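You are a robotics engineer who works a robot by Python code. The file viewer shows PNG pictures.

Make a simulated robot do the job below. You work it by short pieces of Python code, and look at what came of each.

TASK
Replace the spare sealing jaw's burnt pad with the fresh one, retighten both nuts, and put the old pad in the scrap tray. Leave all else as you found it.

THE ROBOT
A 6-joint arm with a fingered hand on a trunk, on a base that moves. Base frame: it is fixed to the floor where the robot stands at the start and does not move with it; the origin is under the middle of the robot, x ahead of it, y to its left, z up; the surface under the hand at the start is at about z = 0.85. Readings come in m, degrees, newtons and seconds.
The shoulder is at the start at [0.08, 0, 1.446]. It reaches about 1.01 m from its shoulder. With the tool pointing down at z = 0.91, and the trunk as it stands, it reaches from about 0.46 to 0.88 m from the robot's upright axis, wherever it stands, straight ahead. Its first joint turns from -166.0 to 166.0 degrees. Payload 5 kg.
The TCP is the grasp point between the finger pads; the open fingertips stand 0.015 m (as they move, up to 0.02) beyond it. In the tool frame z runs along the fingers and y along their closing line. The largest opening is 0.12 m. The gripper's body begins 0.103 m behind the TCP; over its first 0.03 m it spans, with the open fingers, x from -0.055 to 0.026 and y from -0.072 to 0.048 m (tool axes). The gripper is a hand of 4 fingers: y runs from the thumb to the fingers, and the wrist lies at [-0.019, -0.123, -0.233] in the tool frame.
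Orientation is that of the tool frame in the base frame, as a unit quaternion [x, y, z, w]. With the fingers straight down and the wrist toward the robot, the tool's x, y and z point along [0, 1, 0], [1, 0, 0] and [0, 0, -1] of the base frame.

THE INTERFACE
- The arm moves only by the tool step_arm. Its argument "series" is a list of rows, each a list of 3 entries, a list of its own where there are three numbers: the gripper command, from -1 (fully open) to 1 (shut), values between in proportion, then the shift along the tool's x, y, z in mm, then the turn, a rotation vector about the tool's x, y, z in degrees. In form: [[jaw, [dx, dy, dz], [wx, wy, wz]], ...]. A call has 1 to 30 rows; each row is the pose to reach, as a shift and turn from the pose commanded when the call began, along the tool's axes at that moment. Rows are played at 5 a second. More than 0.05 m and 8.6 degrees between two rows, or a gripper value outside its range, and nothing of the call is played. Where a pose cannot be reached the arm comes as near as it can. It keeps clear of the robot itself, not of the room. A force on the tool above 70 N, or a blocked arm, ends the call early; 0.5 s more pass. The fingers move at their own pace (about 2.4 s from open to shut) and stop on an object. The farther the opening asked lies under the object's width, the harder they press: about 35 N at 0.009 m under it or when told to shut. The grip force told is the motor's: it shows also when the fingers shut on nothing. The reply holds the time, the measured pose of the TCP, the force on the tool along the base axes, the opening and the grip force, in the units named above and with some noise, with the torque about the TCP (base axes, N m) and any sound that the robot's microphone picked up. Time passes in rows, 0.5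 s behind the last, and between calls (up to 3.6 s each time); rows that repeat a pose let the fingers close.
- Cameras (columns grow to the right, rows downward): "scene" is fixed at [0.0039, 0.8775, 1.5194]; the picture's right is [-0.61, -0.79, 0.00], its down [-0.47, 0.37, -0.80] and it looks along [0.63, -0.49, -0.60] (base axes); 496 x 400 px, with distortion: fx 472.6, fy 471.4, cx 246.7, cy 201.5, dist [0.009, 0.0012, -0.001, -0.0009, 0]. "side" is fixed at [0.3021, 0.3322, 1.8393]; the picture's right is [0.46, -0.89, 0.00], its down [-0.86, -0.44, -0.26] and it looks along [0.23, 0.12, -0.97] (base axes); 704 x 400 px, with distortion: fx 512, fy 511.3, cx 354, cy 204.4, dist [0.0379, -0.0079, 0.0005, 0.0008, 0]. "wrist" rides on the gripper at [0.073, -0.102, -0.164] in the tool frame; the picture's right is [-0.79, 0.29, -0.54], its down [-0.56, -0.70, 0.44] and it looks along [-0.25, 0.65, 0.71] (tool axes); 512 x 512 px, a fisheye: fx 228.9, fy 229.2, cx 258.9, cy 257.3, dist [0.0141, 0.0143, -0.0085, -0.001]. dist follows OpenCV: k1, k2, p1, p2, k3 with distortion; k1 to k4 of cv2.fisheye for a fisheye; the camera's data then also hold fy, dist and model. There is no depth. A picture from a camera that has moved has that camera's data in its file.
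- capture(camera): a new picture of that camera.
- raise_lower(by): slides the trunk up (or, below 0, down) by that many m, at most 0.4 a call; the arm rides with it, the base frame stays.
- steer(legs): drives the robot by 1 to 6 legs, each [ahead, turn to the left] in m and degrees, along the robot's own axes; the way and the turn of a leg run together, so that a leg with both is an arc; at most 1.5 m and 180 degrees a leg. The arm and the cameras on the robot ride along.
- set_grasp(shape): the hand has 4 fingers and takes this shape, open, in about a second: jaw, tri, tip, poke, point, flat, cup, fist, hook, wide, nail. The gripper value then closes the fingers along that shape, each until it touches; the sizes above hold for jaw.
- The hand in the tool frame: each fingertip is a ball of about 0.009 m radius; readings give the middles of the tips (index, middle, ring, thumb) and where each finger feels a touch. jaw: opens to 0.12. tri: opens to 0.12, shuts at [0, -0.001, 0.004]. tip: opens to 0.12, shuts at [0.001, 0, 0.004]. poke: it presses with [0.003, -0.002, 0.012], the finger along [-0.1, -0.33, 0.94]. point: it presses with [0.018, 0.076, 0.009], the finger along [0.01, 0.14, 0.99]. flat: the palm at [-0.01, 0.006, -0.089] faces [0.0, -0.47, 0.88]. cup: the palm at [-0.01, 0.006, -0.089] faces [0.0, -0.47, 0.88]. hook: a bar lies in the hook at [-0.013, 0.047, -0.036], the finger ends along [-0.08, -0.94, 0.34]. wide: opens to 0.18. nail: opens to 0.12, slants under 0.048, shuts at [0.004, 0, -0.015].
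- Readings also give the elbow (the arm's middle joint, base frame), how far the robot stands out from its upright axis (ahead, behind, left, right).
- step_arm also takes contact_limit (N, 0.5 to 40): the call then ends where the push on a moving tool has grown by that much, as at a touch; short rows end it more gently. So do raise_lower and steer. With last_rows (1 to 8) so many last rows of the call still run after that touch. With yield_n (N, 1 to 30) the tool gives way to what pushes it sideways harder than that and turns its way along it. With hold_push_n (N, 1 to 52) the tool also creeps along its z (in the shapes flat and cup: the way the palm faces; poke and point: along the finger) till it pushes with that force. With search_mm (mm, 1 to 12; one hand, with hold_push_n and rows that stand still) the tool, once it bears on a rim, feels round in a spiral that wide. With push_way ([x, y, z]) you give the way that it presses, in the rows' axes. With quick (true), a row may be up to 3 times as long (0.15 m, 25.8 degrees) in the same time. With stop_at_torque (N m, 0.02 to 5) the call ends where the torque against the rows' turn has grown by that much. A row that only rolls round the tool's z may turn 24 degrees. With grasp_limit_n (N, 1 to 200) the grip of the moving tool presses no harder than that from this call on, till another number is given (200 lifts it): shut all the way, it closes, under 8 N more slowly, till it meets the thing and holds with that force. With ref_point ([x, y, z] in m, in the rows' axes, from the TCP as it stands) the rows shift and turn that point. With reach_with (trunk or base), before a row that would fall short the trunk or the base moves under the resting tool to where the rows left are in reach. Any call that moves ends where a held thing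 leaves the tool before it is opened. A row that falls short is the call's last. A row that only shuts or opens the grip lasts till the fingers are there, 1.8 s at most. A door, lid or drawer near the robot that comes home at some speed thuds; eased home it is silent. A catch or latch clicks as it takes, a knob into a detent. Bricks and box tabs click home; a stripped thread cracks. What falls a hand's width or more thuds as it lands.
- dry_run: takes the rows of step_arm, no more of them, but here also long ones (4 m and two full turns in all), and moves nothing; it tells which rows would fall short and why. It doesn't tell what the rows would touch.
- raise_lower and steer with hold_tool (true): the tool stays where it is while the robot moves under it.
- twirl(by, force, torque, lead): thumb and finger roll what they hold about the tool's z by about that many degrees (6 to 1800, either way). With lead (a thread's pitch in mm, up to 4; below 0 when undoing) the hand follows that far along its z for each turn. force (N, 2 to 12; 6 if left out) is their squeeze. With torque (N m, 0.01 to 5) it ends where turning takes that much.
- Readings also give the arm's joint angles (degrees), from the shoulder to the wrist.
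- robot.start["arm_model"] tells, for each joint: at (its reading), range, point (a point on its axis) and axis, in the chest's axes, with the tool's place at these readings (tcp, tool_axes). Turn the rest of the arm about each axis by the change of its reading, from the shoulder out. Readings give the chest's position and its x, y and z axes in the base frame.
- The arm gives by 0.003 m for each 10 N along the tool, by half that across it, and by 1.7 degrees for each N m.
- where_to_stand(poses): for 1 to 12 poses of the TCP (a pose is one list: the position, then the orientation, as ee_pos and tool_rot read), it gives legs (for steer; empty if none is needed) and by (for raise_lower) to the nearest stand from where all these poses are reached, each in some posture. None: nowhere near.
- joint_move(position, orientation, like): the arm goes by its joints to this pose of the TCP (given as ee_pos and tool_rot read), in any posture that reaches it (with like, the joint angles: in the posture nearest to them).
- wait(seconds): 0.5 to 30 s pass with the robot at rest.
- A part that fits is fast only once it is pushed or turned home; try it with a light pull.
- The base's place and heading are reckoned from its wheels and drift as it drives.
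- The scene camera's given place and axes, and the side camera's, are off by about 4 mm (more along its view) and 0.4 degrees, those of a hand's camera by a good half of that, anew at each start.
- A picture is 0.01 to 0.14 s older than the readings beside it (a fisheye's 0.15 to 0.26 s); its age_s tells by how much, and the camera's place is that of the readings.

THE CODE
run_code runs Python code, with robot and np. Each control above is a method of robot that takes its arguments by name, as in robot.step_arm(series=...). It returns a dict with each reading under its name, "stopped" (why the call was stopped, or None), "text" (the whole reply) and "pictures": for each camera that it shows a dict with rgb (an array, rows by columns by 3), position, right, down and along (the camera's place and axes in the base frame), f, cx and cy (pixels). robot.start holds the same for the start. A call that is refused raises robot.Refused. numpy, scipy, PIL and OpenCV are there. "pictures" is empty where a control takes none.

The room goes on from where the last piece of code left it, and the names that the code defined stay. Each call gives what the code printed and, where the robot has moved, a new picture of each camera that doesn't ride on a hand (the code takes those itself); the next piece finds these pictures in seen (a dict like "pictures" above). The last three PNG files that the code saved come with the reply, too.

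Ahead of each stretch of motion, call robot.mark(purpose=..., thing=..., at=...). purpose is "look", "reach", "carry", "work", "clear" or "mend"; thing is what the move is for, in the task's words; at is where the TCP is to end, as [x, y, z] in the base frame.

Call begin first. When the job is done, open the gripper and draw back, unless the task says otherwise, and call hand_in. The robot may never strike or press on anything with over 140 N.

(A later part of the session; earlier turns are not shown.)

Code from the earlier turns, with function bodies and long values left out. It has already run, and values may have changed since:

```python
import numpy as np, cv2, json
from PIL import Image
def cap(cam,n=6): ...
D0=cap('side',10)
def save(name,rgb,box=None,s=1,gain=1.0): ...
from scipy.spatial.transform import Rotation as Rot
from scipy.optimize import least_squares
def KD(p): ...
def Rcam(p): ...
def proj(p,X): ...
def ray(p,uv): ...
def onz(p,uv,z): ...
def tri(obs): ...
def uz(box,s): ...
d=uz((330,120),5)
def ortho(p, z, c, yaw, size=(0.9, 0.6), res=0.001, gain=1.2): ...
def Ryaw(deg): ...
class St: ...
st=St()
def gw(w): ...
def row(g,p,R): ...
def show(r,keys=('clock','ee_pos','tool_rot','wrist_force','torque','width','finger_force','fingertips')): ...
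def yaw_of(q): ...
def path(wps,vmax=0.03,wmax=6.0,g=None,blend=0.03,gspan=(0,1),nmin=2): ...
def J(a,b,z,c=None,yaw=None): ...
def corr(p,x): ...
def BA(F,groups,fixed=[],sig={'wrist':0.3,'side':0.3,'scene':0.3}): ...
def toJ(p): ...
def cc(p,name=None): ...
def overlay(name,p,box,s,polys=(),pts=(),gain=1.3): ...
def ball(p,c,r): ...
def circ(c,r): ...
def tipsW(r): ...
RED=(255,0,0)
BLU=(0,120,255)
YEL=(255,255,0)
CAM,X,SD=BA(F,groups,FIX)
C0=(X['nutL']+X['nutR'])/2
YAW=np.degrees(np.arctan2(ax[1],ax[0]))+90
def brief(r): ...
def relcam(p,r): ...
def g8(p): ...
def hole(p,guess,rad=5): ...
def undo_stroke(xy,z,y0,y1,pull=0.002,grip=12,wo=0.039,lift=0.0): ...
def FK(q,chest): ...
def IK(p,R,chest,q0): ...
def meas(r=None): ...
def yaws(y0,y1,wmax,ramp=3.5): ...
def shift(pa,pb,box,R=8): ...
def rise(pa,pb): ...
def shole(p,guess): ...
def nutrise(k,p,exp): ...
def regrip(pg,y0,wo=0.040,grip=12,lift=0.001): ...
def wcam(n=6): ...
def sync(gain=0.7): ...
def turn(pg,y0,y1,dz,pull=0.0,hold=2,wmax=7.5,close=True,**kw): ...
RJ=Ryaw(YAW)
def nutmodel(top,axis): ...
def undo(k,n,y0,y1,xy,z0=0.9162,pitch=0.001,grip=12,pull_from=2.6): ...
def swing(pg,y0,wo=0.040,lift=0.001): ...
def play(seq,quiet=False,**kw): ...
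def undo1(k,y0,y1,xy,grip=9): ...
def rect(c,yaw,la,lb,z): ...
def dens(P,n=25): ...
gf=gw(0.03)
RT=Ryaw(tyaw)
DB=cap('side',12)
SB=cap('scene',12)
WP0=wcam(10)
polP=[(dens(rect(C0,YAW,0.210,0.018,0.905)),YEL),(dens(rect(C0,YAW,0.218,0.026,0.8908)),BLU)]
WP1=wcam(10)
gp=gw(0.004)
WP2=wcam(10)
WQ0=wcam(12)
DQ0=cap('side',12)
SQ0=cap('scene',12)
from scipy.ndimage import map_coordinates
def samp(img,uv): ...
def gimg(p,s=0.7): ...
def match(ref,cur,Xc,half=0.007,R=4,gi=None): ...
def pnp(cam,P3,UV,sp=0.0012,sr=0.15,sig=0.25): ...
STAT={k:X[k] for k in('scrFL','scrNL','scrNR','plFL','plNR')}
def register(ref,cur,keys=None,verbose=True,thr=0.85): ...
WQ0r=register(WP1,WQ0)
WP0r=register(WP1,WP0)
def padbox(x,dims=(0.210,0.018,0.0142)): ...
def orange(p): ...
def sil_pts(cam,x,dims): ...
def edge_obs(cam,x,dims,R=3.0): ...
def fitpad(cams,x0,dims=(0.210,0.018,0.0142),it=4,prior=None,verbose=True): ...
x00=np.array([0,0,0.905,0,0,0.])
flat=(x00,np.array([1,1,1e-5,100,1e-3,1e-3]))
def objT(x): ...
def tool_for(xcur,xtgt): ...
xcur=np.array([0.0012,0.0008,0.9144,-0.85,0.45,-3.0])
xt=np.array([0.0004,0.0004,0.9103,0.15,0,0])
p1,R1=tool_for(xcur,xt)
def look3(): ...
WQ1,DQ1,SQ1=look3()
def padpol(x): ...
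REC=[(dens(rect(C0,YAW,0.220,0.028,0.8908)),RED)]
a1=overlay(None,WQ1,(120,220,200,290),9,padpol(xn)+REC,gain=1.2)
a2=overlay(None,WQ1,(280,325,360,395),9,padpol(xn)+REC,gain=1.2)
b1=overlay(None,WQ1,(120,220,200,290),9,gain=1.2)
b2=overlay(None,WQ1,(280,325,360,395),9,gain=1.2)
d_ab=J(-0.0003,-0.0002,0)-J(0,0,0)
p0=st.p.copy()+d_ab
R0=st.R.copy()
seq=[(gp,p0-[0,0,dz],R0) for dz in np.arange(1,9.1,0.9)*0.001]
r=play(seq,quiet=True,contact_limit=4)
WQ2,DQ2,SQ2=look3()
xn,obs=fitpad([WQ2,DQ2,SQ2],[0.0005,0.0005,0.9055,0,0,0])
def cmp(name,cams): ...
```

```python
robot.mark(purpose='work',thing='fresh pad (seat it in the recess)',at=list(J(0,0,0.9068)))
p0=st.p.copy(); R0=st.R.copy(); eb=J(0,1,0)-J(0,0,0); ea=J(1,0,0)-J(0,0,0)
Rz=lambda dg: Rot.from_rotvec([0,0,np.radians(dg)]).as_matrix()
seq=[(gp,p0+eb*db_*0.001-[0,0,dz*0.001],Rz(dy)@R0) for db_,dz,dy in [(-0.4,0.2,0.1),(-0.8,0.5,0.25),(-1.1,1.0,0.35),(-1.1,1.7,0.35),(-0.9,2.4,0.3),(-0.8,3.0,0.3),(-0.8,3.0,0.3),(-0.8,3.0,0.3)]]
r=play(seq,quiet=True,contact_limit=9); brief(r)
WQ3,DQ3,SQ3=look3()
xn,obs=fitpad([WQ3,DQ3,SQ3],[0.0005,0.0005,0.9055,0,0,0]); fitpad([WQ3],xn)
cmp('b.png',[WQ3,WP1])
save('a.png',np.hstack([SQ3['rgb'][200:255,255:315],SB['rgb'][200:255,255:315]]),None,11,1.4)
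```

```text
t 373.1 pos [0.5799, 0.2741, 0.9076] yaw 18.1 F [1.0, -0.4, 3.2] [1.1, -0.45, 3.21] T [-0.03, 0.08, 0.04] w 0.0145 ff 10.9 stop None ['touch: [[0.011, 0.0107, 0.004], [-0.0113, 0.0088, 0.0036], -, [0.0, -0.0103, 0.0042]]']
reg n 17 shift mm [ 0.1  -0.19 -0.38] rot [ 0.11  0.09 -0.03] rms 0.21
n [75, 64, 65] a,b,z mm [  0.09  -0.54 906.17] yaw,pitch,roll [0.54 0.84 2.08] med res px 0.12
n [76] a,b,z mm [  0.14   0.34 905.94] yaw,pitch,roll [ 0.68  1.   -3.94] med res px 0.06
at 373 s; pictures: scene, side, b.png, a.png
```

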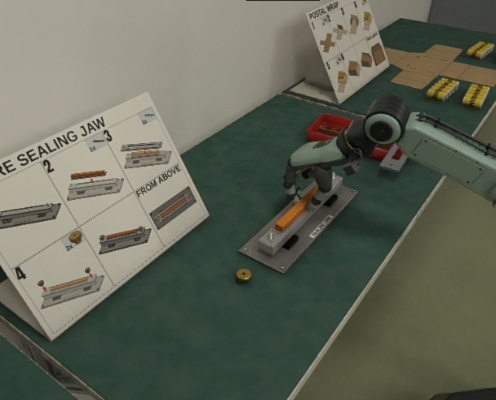

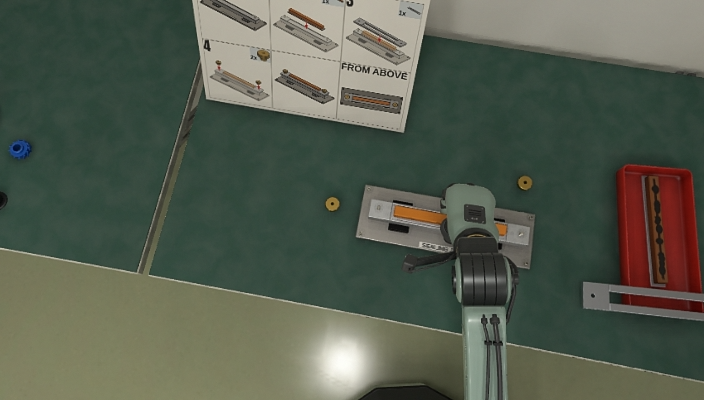

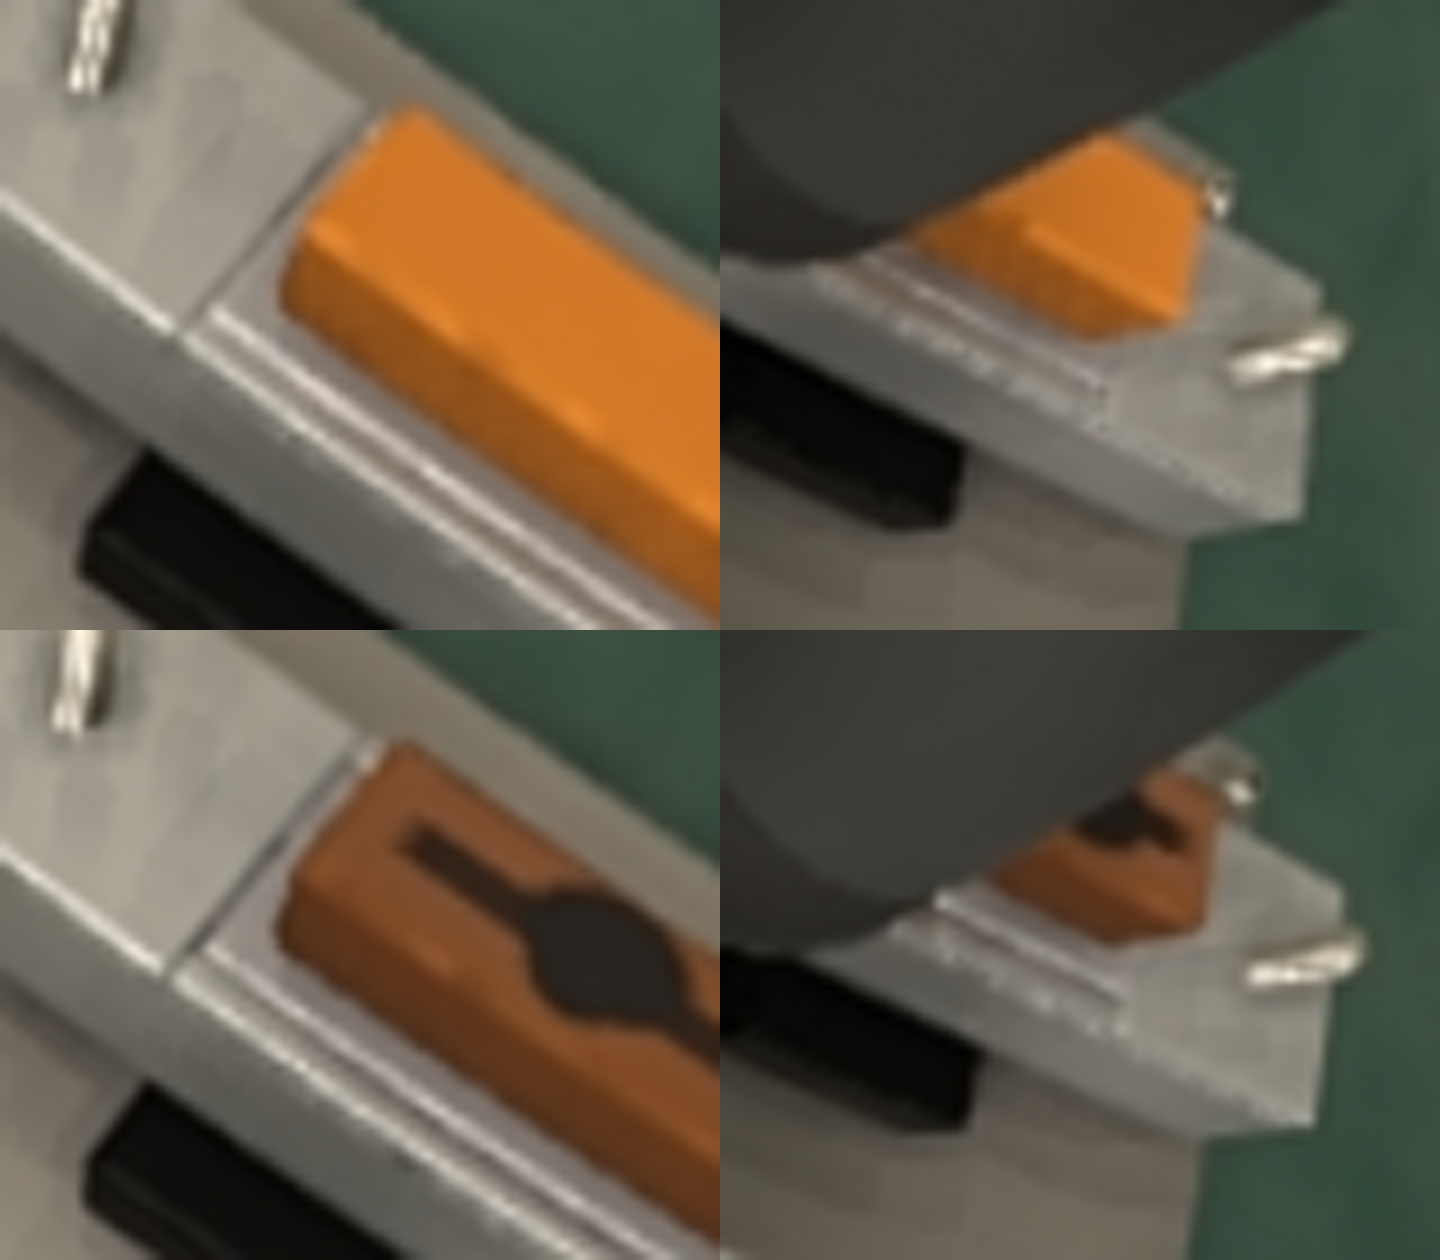

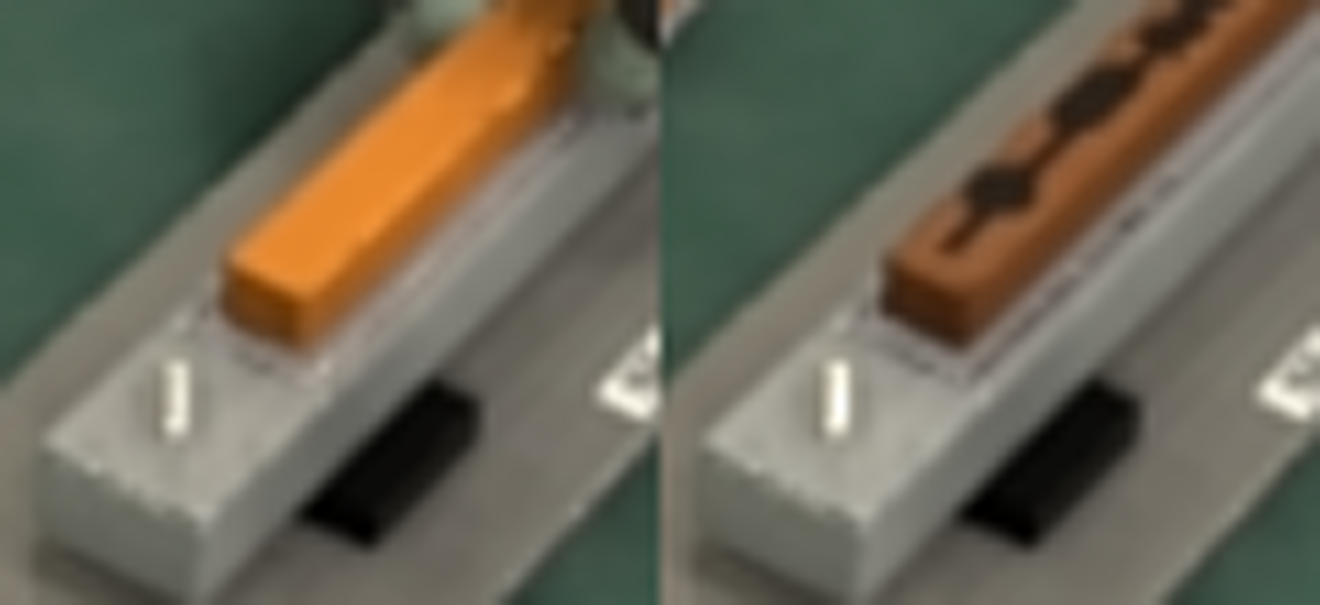

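```python
p0=st.p.copy(); R0=st.R.copy(); p1=p0+eb*0.0008+[0,0,0.0005]; R1=Rz(-0.1)@R0
robot.mark(purpose='clear',thing='fresh pad',at=list(J(0,0,0.95)))
r=play([(gp,p1,R1),(gp,p1,R1),(gw(0.022),p1,R1),(gw(0.034),p1,R1)],quiet=True); brief(r); print(sync(0.5))
WQ4,DQ4,SQ4=look3()
xn,obs=fitpad([WQ4,DQ4,SQ4],[0.0005,0.0005,0.9055,0,0,0]); fitpad([WQ4],xn)
for nm,c in (('W',WQ4),('side',DQ4),('scene',SQ4)): print(nm,end=' '); fitpad([c],x00,prior=flat)
cmp('b.png',[WQ4,WP1])
```

```text
t 375.2 pos [0.58, 0.2728, 0.9062] yaw 17.9 F [-0.8, 0.1, 0.0] [0.14, 0.15, 0.8] T [0.01, 0.01, 0.0] w 0.0342 ff 0.0 stop None []
[-0.0006  0.0009  0.0006]
reg n 17 shift mm [ 0.65 -0.34 -0.31] rot [0.04 0.07 0.02] rms 0.21
n [75, 65, 78] a,b,z mm [ -0.01  -0.3  905.98] yaw,pitch,roll [0.49 0.82 1.61] med res px 0.13
n [76] a,b,z mm [  0.27   0.31 906.17] yaw,pitch,roll [ 0.8   1.21 -4.68] med res px 0.07
W n [75] a,b,z mm [ -0.46   0.57 905.  ] yaw,pitch,roll [ 0.08  0.   -0.  ] med res px 0.16
side n [65] a,b,z mm [ -0.25   0.05 905.  ] yaw,pitch,roll [0.26 0.   0.  ] med res px 0.09
scene n [77] a,b,z mm [  2.41   0.66 905.  ] yaw,pitch,roll [-0.18  0.    0.  ] med res px 0.09
at 375 s; pictures: scene, side, b.png
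```

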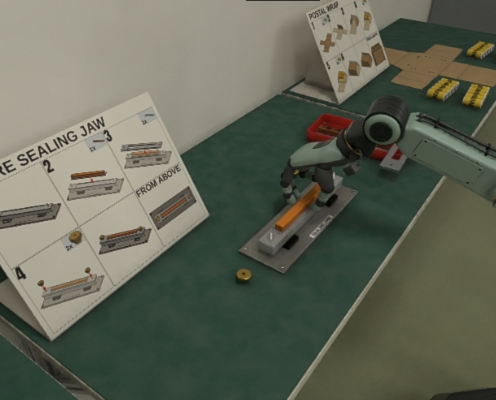

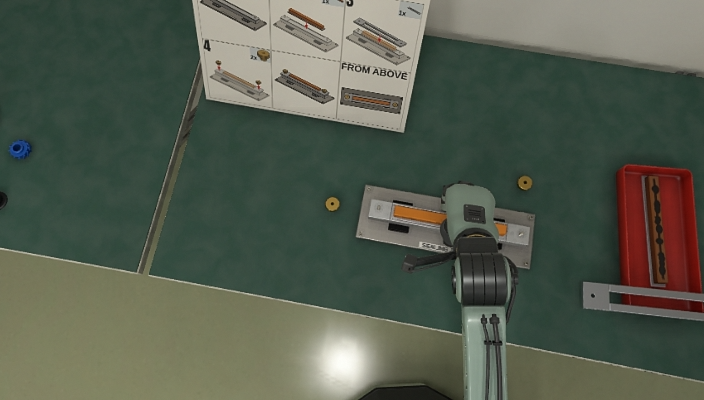

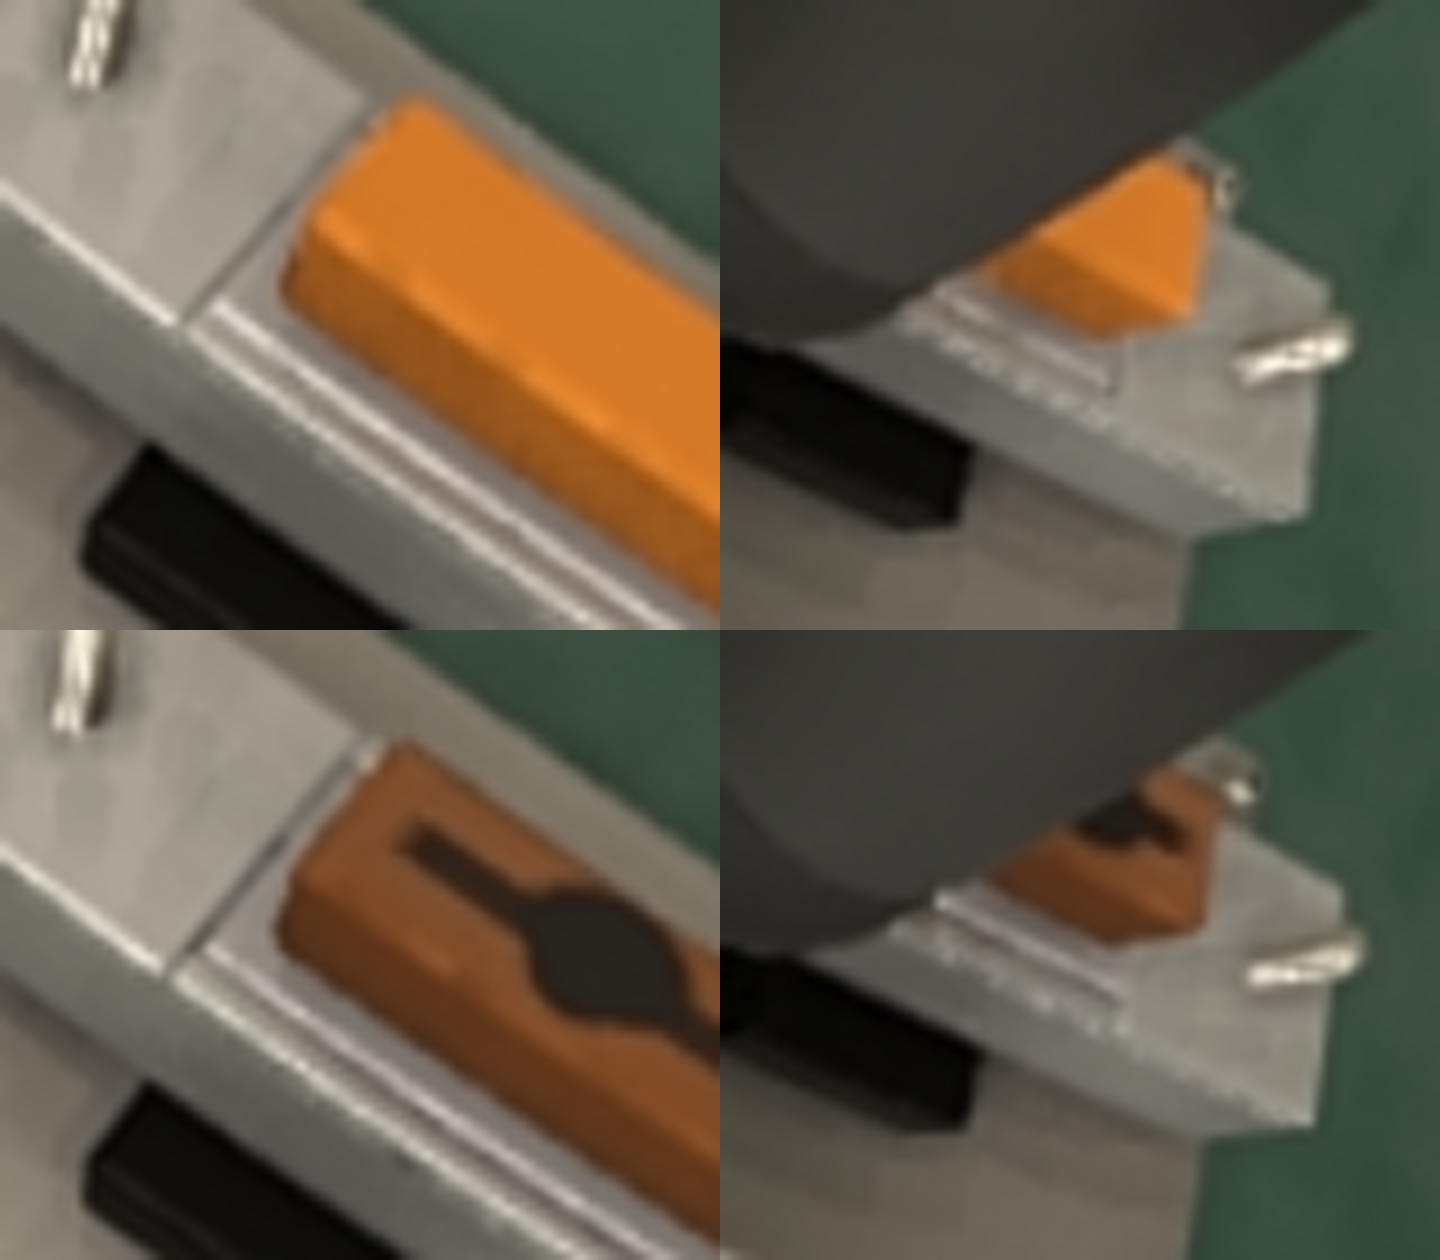

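```python
pF2=np.array([0.6253,-0.1408,0.8890])
robot.mark(purpose='reach',thing='clamp frame',at=list(pF2))
p0=st.p.copy()
seq=path([(np.r_[p0[:2],0.955],RJ),(np.r_[pF2[:2],0.955],RT),(np.r_[pF2[:2],0.912],RT)],vmax=0.036,g=gw(0.064),blend=0.04,gspan=(0.25,0.7))
print(len(seq)); r=play(seq+[seq[-1]],quiet=True); brief(r); print(sync(0.6))
W=wcam(8); DE=cap('side',12); DE['name']='side'; SE=cap('scene',12); SE['name']='scene'
polT=[(dens(rect(pF2,21.3,0.304,0.048,0.888)),BLU)]
overlay('a.png',W,(60,130,420,430),3.0,polT,gain=1.3);
for nm,c in (('side',cc(DE)),('scene',cc(SE))): print(nm,end=' '); fitpad([c],x00,prior=flat)
fitpad([cc(DE),cc(SE)],x00); fitpad([cc(DB),cc(SB)],x00)
save('b.png',np.hstack([SE['rgb'][165:265,250:350],SB['rgb'][165:265,250:350]]),None,7,1.4)
save('c.png',np.vstack([DE['rgb'][190:255,360:540],DB['rgb'][190:255,360:540]]),None,7,1.2)
```

```text
18
t 379.3 pos [0.6259, -0.1403, 0.9116] yaw 21.4 F [0.2, -0.7, -0.2]  T [-0.04, 0.0, 0.01] w 0.0621 ff 0.0 stop None []
[ 0.0004  0.0009 -0.    ]
side n [104] a,b,z mm [ -0.21  -0.2  905.  ] yaw,pitch,roll [0.02 0.   0.  ] med res px 0.12
scene n [104] a,b,z mm [  1.59   0.94 905.  ] yaw,pitch,roll [0.13 0.   0.  ] med res px 0.06
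n [104, 104] a,b,z mm [ -0.47  -1.2  907.45] yaw,pitch,roll [0.25 0.49 3.97] med res px 0.08
n [83, 69] a,b,z mm [  0.41  -0.5  908.84] yaw,pitch,roll [0.91 1.41 1.38] med res px 0.14
at 379 s; pictures: scene, side, a.png, b.png, c.png
```

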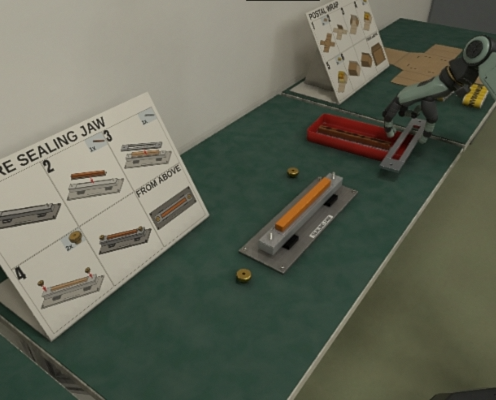

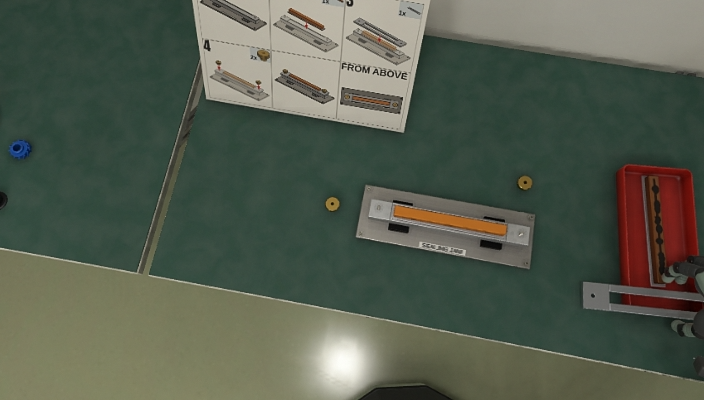

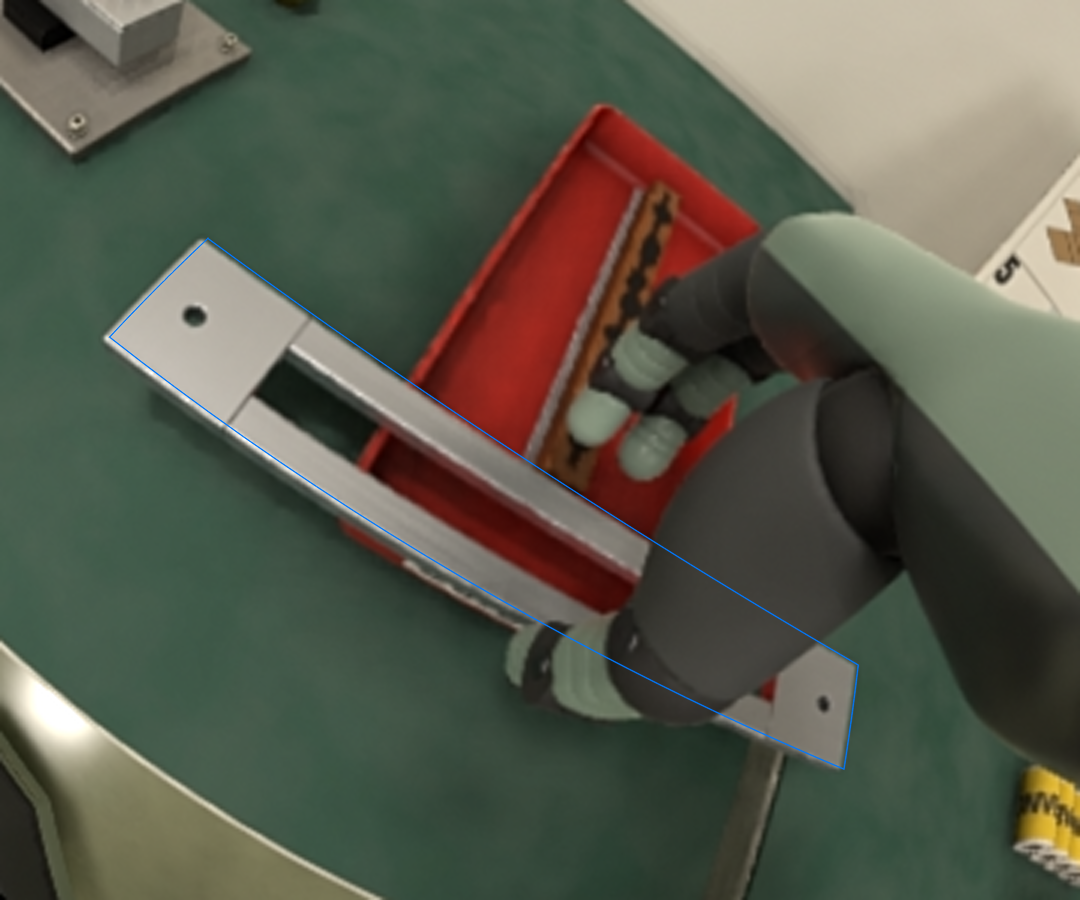

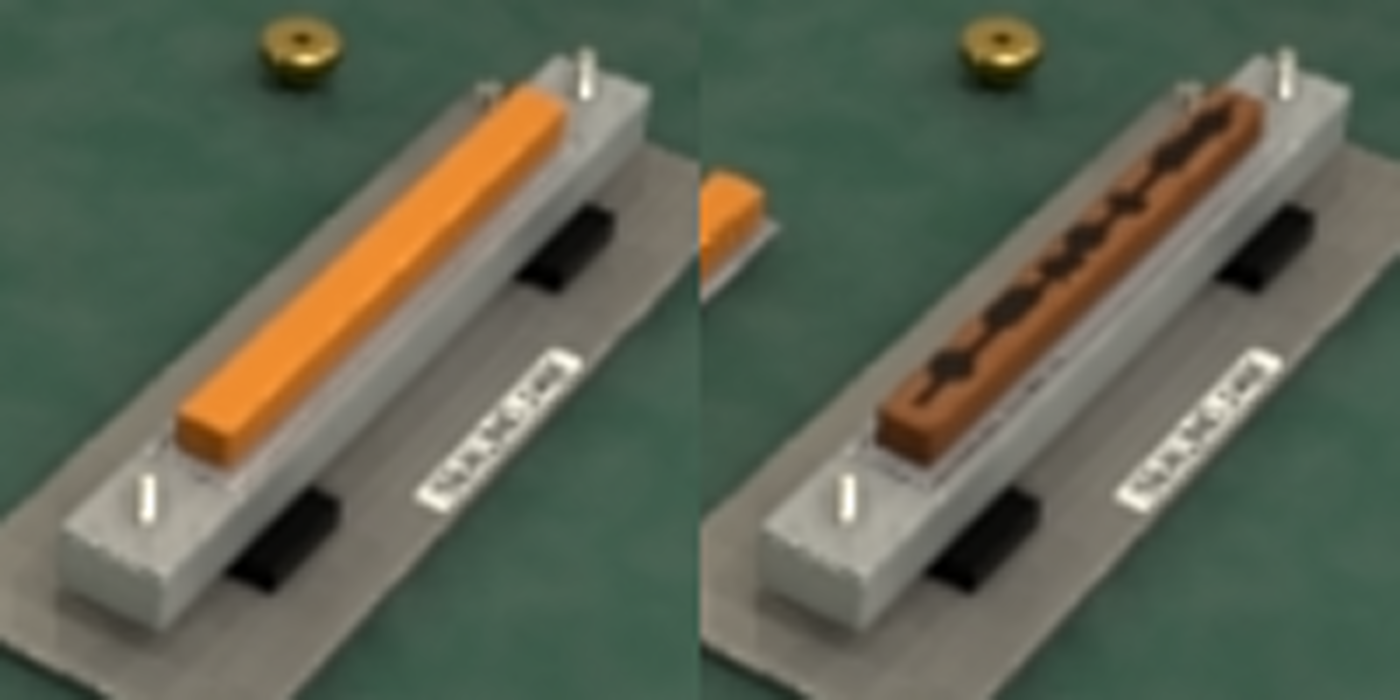

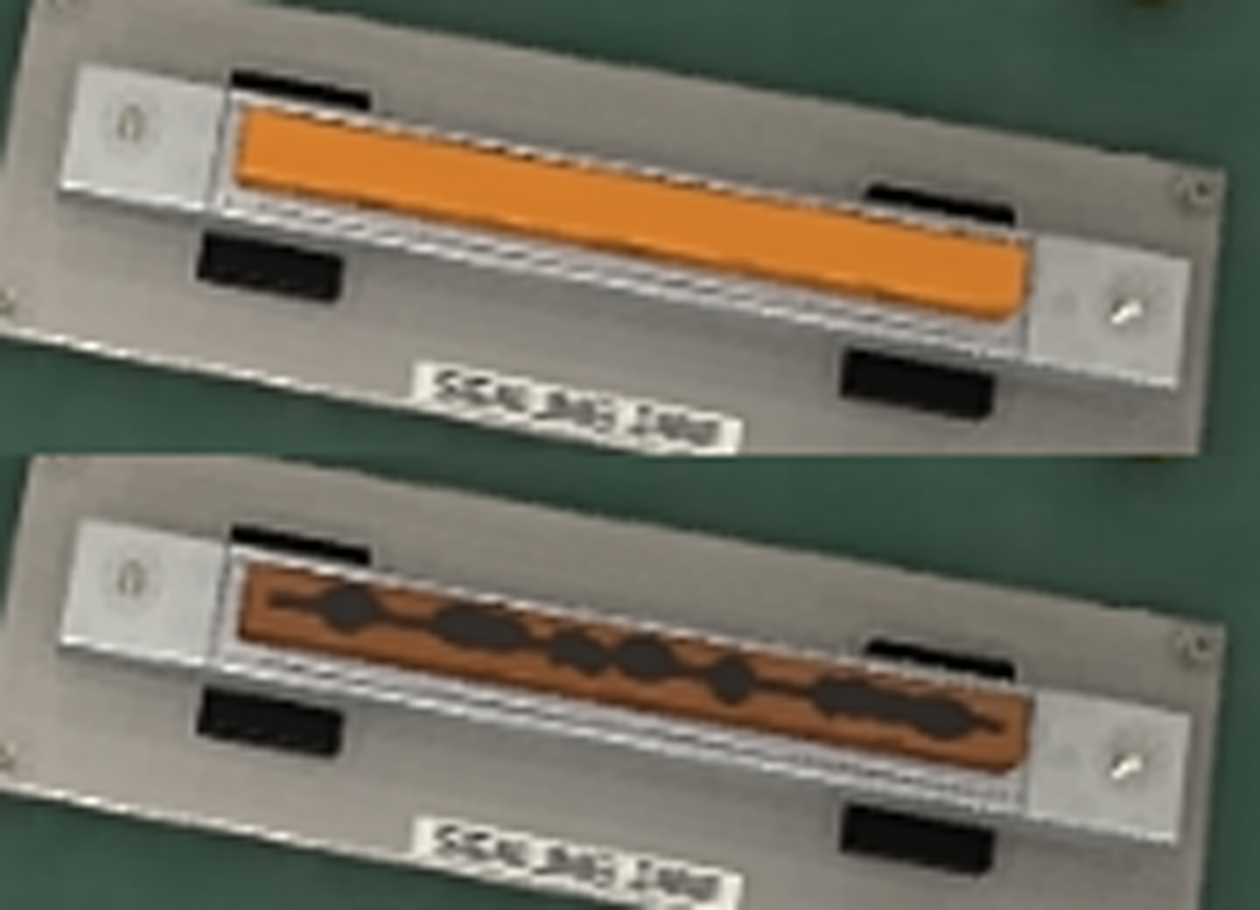

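```python
RT2=Ryaw(21.35)
r=play(path([(pF2,RT2)],vmax=0.008,g=gw(0.060)),quiet=True); brief(r); print(sync(0.5))
r=play([(gw(0.055),pF2,RT2),(gf,pF2,RT2),(gf,pF2,RT2)],quiet=True,grasp_limit_n=16); brief(r); print(r['fingertips'])
assert 0.038<r['width']<0.05 and not r['stopped']
robot.mark(purpose='carry',thing='clamp frame (back over the pad and studs)',at=list(J(0,0,0.8978)))
seq=path([(np.r_[pF2[:2],0.95],RT2),(J(0,0,0.952),RJ),(J(0,0,0.9235),RJ)],vmax=0.03,g=gf,blend=0.03)
print(len(seq)); r=play(seq+[seq[-1]]*2,quiet=True); brief(r); print(r['fingertips']); print(sync(0.5))
W=wcam(12); DG0=cap('side',12); DG0['name']='side'; SG0=cap('scene',12); SG0['name']='scene'
WG0=register(WP1,W,keys=[k for k in STAT if not k.startswith('jawF') and k not in('scrFL','plFL')])
polF=[(dens(rect(C0,YAW,0.304,0.048,0.9225)),YEL)]+[(circ(J(s_*0.135,0,0.9225),0.004),YEL) for s_ in(-1,1)]
overlay('b.png',WG0,(60,150,420,430),3.6,polF,pts=[(v,RED) for v in STAT.values()],gain=1.2);
overlay('a.png',cc(DG0),(350,175,550,280),7,polF,gain=1.2);
```

```text
t 380.5 pos [0.6258, -0.1405, 0.8901] yaw 21.3 F [-0.3, -0.4, -0.1]  T [-0.03, 0.0, 0.01] w 0.0598 ff 0.1 stop None []
[-0.0001  0.0002  0.0013]
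t 382.4 pos [0.6259, -0.1416, 0.8879] yaw 21.3 F [-0.8, -0.5, 1.1] [0.01, 0.06, 0.15] T [0.01, 0.03, 0.02] w 0.0436 ff 16.4 stop None ['touch: [[0.0111, 0.0236, 0.0028], [-0.0112, 0.0232, 0.004], -, [0.0006, -0.025, 0.0028]]']
[[0.0107, 0.0303, 0.0053], [-0.0125, 0.0299, 0.0042], [-0.033, -0.007, -0.0743], [-0.0002, -0.0318, 0.003]]
22
t 387.3 pos [0.5799, 0.2733, 0.9219] yaw 16.9 F [0.2, 0.1, -2.0] [0.0, 0.14, -2.38] T [0.0, 0.02, 0.04] w 0.0432 ff 15.9 stop None ['touch: [[0.0106, 0.0238, 0.0031], [-0.0122, 0.0237, 0.0034], -, [0.0, -0.0249, 0.0028]]']
[[0.0107, 0.0303, 0.0053], [-0.0125, 0.0299, 0.0042], [-0.033, -0.0052, -0.0778], [-0.0002, -0.0318, 0.003]]
[-0.0005  0.0006 -0.0017]
reg n 12 shift mm [0.07 0.3  0.87] rot [ 0.01 -0.03  0.07] rms 0.13
at 387 s; pictures: scene, side, b.png, a.png
```

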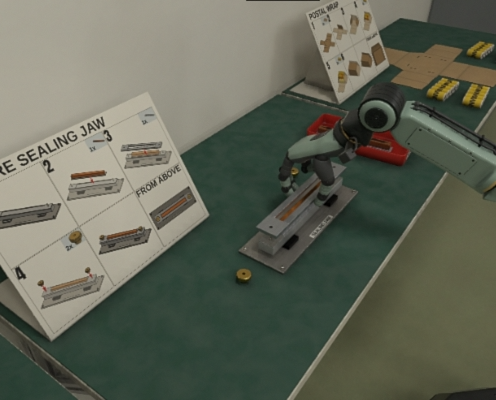

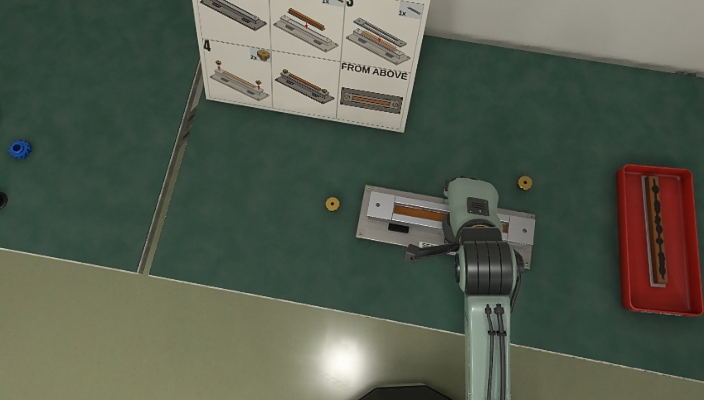

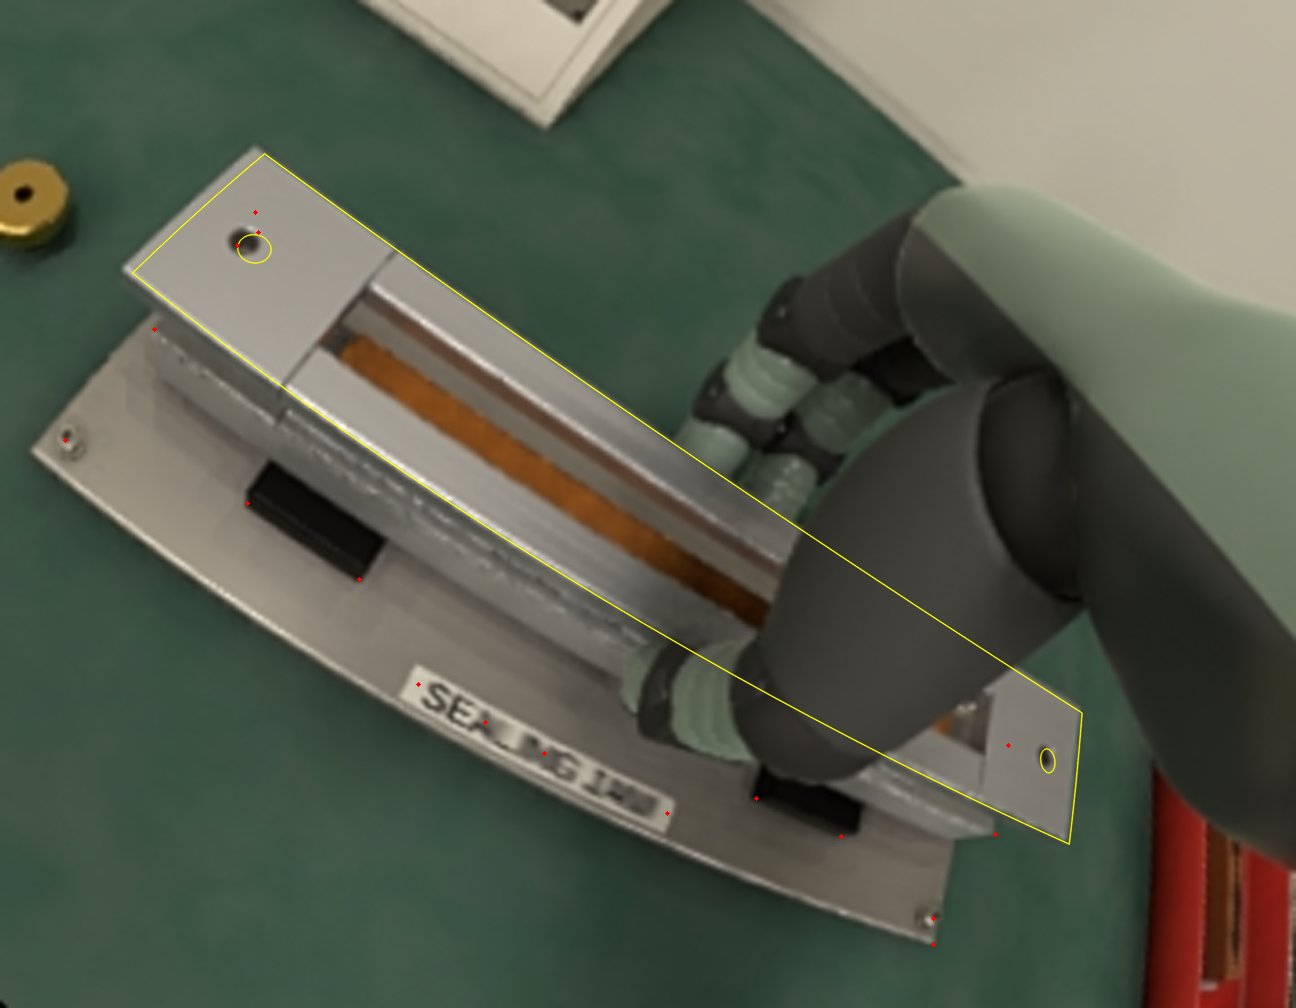

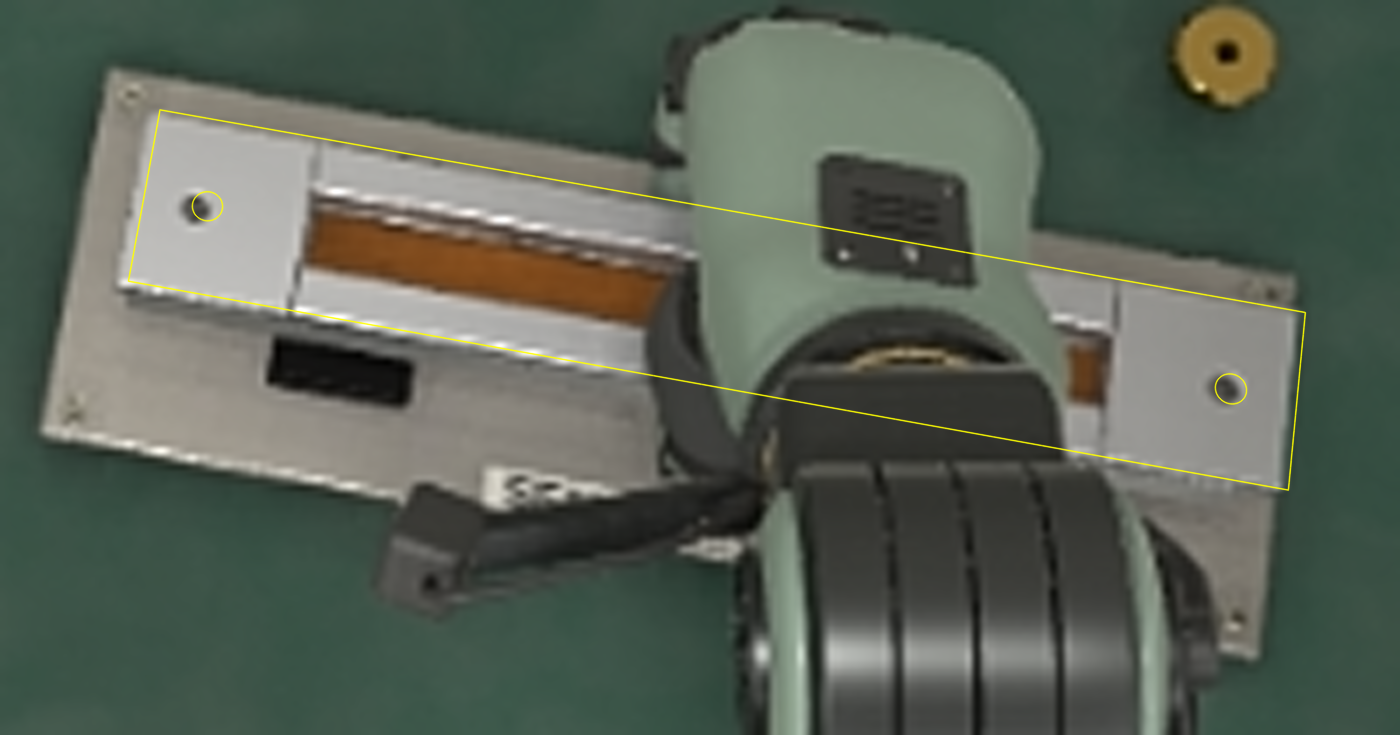

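```python
def frame_edges():
    E=[]
    def seg(p,q,n,inn):
        p=np.array(p,float)/1000;q=np.array(q,float)/1000
        for t in np.linspace(0,1,n+2)[1:-1]: E.append((p+(q-p)*t,(q-p)/np.linalg.norm(q-p)*0.001,np.array(inn)/1000))
    seg([-152,24,0],[152,24,0],50,[0,-1,0]); seg([-152,-24,0],[152,-24,0],50,[0,1,0])
    seg([-152,-24,0],[-152,24,0],12,[1,0,0]); seg([152,-24,0],[152,24,0],12,[-1,0,0])
    return E
FE=frame_edges()
def fpol(x):
    T_=padbox(x); rc=lambda la,lb,z: dens(T_(np.array([[sa_*la/2,sb_*lb/2,z] for sa_,sb_ in [(-1,-1),(1,-1),(1,1),(-1,1),(-1,-1)]])))
    t=np.linspace(0,2*np.pi,40)
    return [(rc(.304,.048,0),YEL),(rc(.212,.020,0),YEL)]+[(T_(np.c_[s_*.135+.0038*np.cos(t),.0038*np.sin(t),0*t]),YEL) for s_ in(-1,1)]
a1=overlay(None,WG0,(85,180,185,280),7,gain=1.2); a2=overlay(None,WG0,(295,315,395,415),7,gain=1.3)
Image.fromarray(np.hstack([a1,a2])).save('a.png')
a1=overlay(None,cc(DG0),(360,185,410,235),14,gain=1.2); a2=overlay(None,cc(DG0),(495,205,545,255),14,gain=1.3)
Image.fromarray(np.hstack([a1,a2])).save('b.png')
a1=overlay(None,WP1,(85,180,185,280),7,pts=[([J(-.1352,0,z) for z in (0.8908,0.8968,0.905,0.9075,0.91)],RED)],gain=1.0); a2=overlay(None,WP1,(295,315,395,415),7,pts=[([J(.1352,0,z) for z in (0.8908,0.8968,0.905,0.9075,0.91)],RED)],gain=1.0)
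Image.fromarray(np.hstack([a1,a2])).save('c.png')
```

```text
at 387 s; pictures: a.png, b.png, c.png
```

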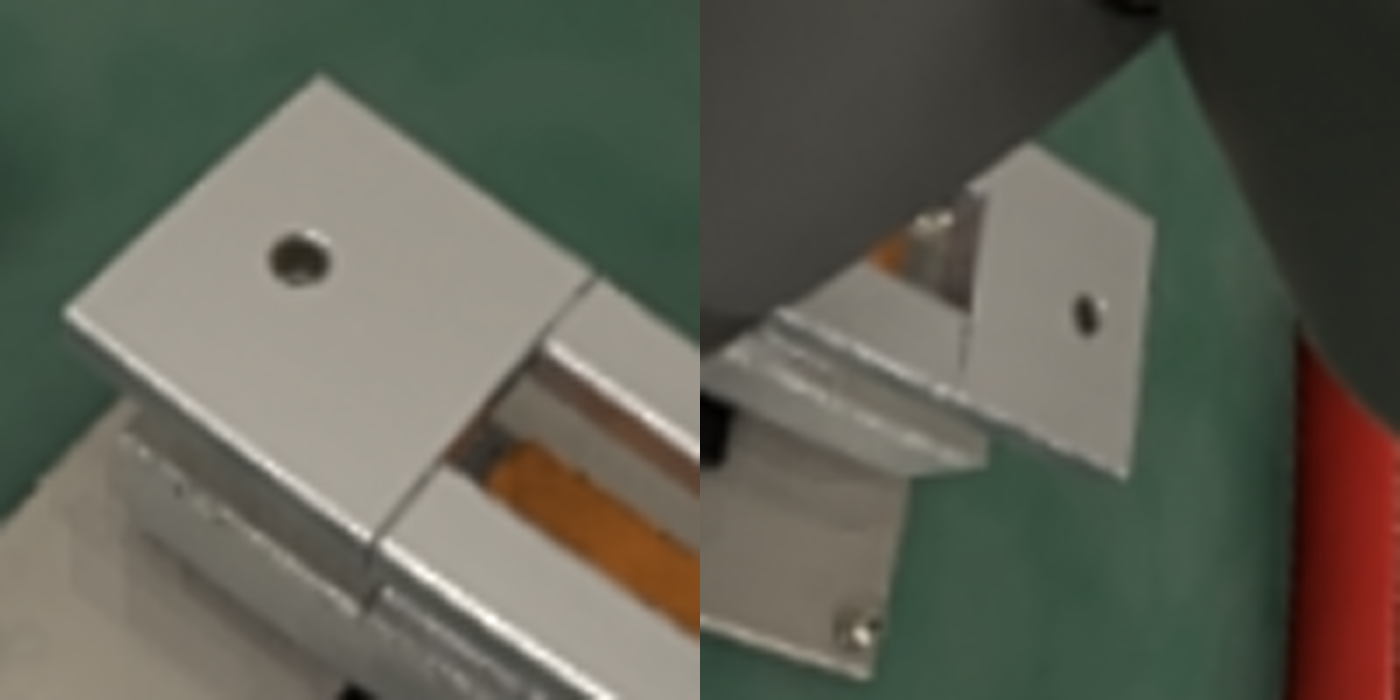

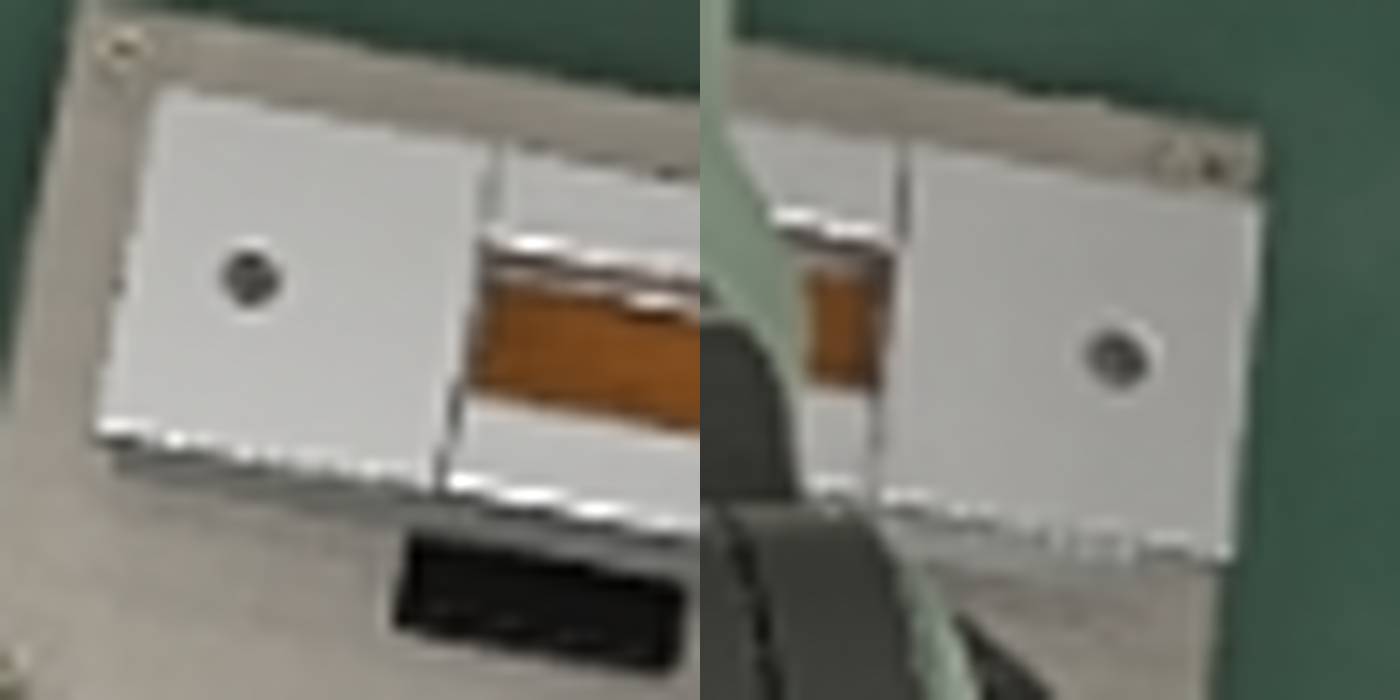

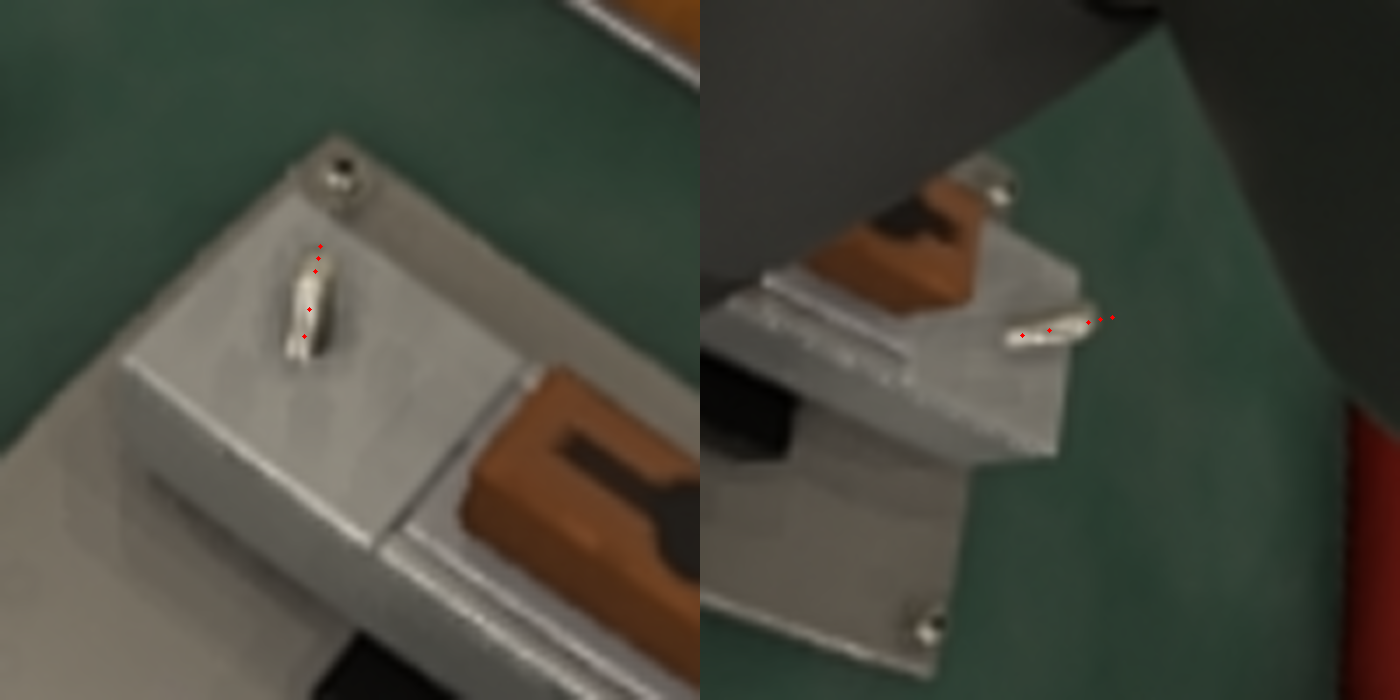

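```python
FP={'FL':(-.152,.024),'NL':(-.152,-.024),'FR':(.152,.024),'NR':(.152,-.024),'hL':(-.1352,0),'hR':(.1352,0),'sNL':(-.106,-.024),'sFL':(-.106,.024),'sNR':(.106,-.024)}
def fitframe(obs,x0,prior=None):
    def f(x):
        T_=padbox(x); out=[]
        for c,k,uv,sg in obs: out+=list((proj(c,T_([FP[k][0],FP[k][1],0]))[0]-uv)/sg)
        if prior is not None: out+=list((x-prior[0])/prior[1])
        return np.array(out)
    o=least_squares(f,x0,x_scale=[.001,.001,.001,.5,.5,2]); x=o.x
    sd=np.sqrt(np.diag(np.linalg.inv(o.jac.T@o.jac)))
    print('a,b,z mm',np.round(x[:3]*1000,2),'yaw,pitch,roll',np.round(x[3:],2),'rms',np.round(np.sqrt(np.mean(o.fun**2)),2),'sd',np.round(sd*[1e3,1e3,1e3,1,1,1],2)); return x
l=uz((85,180),7); rr_=uz((295,315),7); dl_=uz((360,185),14); dr_=uz((495,205),14); Dg=cc(DG0)
ow=[(WG0,'FL',l(322,72),.3),(WG0,'NL',l(64,313),.3),(WG0,'hL',l(300,259),.2),(WG0,'sNL',l(375,543),.3),(WG0,'sFL',l(598,277),.3),(WG0,'FR',rr_(455,220),.3),(WG0,'NR',rr_(428,476),.3),(WG0,'hR',rr_(389,314),.3),(WG0,'sNR',rr_(262,390),.4)]
od=[(Dg,'hL',dl_(251,278),.15),(Dg,'FL',dl_(162,88),.3),(Dg,'NL',dl_(97,437),.3),(Dg,'hR',dr_(418,358),.15),(Dg,'FR',dr_(568,204),.3),(Dg,'NR',dr_(532,560),.3)]
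x0=np.array([0,0,0.922,0,0,0.])
xw=fitframe(ow,x0); xa=fitframe(ow+od,x0)
# side camera bias: where it puts the studs' nuts at the start
for k,uv in (('nutL',d(246,427)),('nutR',d(974,557))): print(k,np.round(toJ(onz(cc(D0),uv,X[k][2]))*1000,2))
hs=[(SG0,k) for k in('hL','hR')]
Sg=cc(SG0); T_=padbox(xa)
overlay('a.png',Sg,(245,150,355,250),11,fpol(xa),gain=1.3);
```

```text
a,b,z mm [ -2.05   0.07 923.6 ] yaw,pitch,roll [0.52 0.28 0.37] rms 0.92 sd [0.22 0.18 0.26 0.1  0.16 0.43]
a,b,z mm [ -2.07  -0.47 923.74] yaw,pitch,roll [0.41 0.31 0.38] rms 1.55 sd [0.13 0.13 0.19 0.06 0.11 0.4 ]
nutL [-135.28   -0.37  916.25]
nutR [135.32  -0.36 916.23]
at 387 s; pictures: a.png
```

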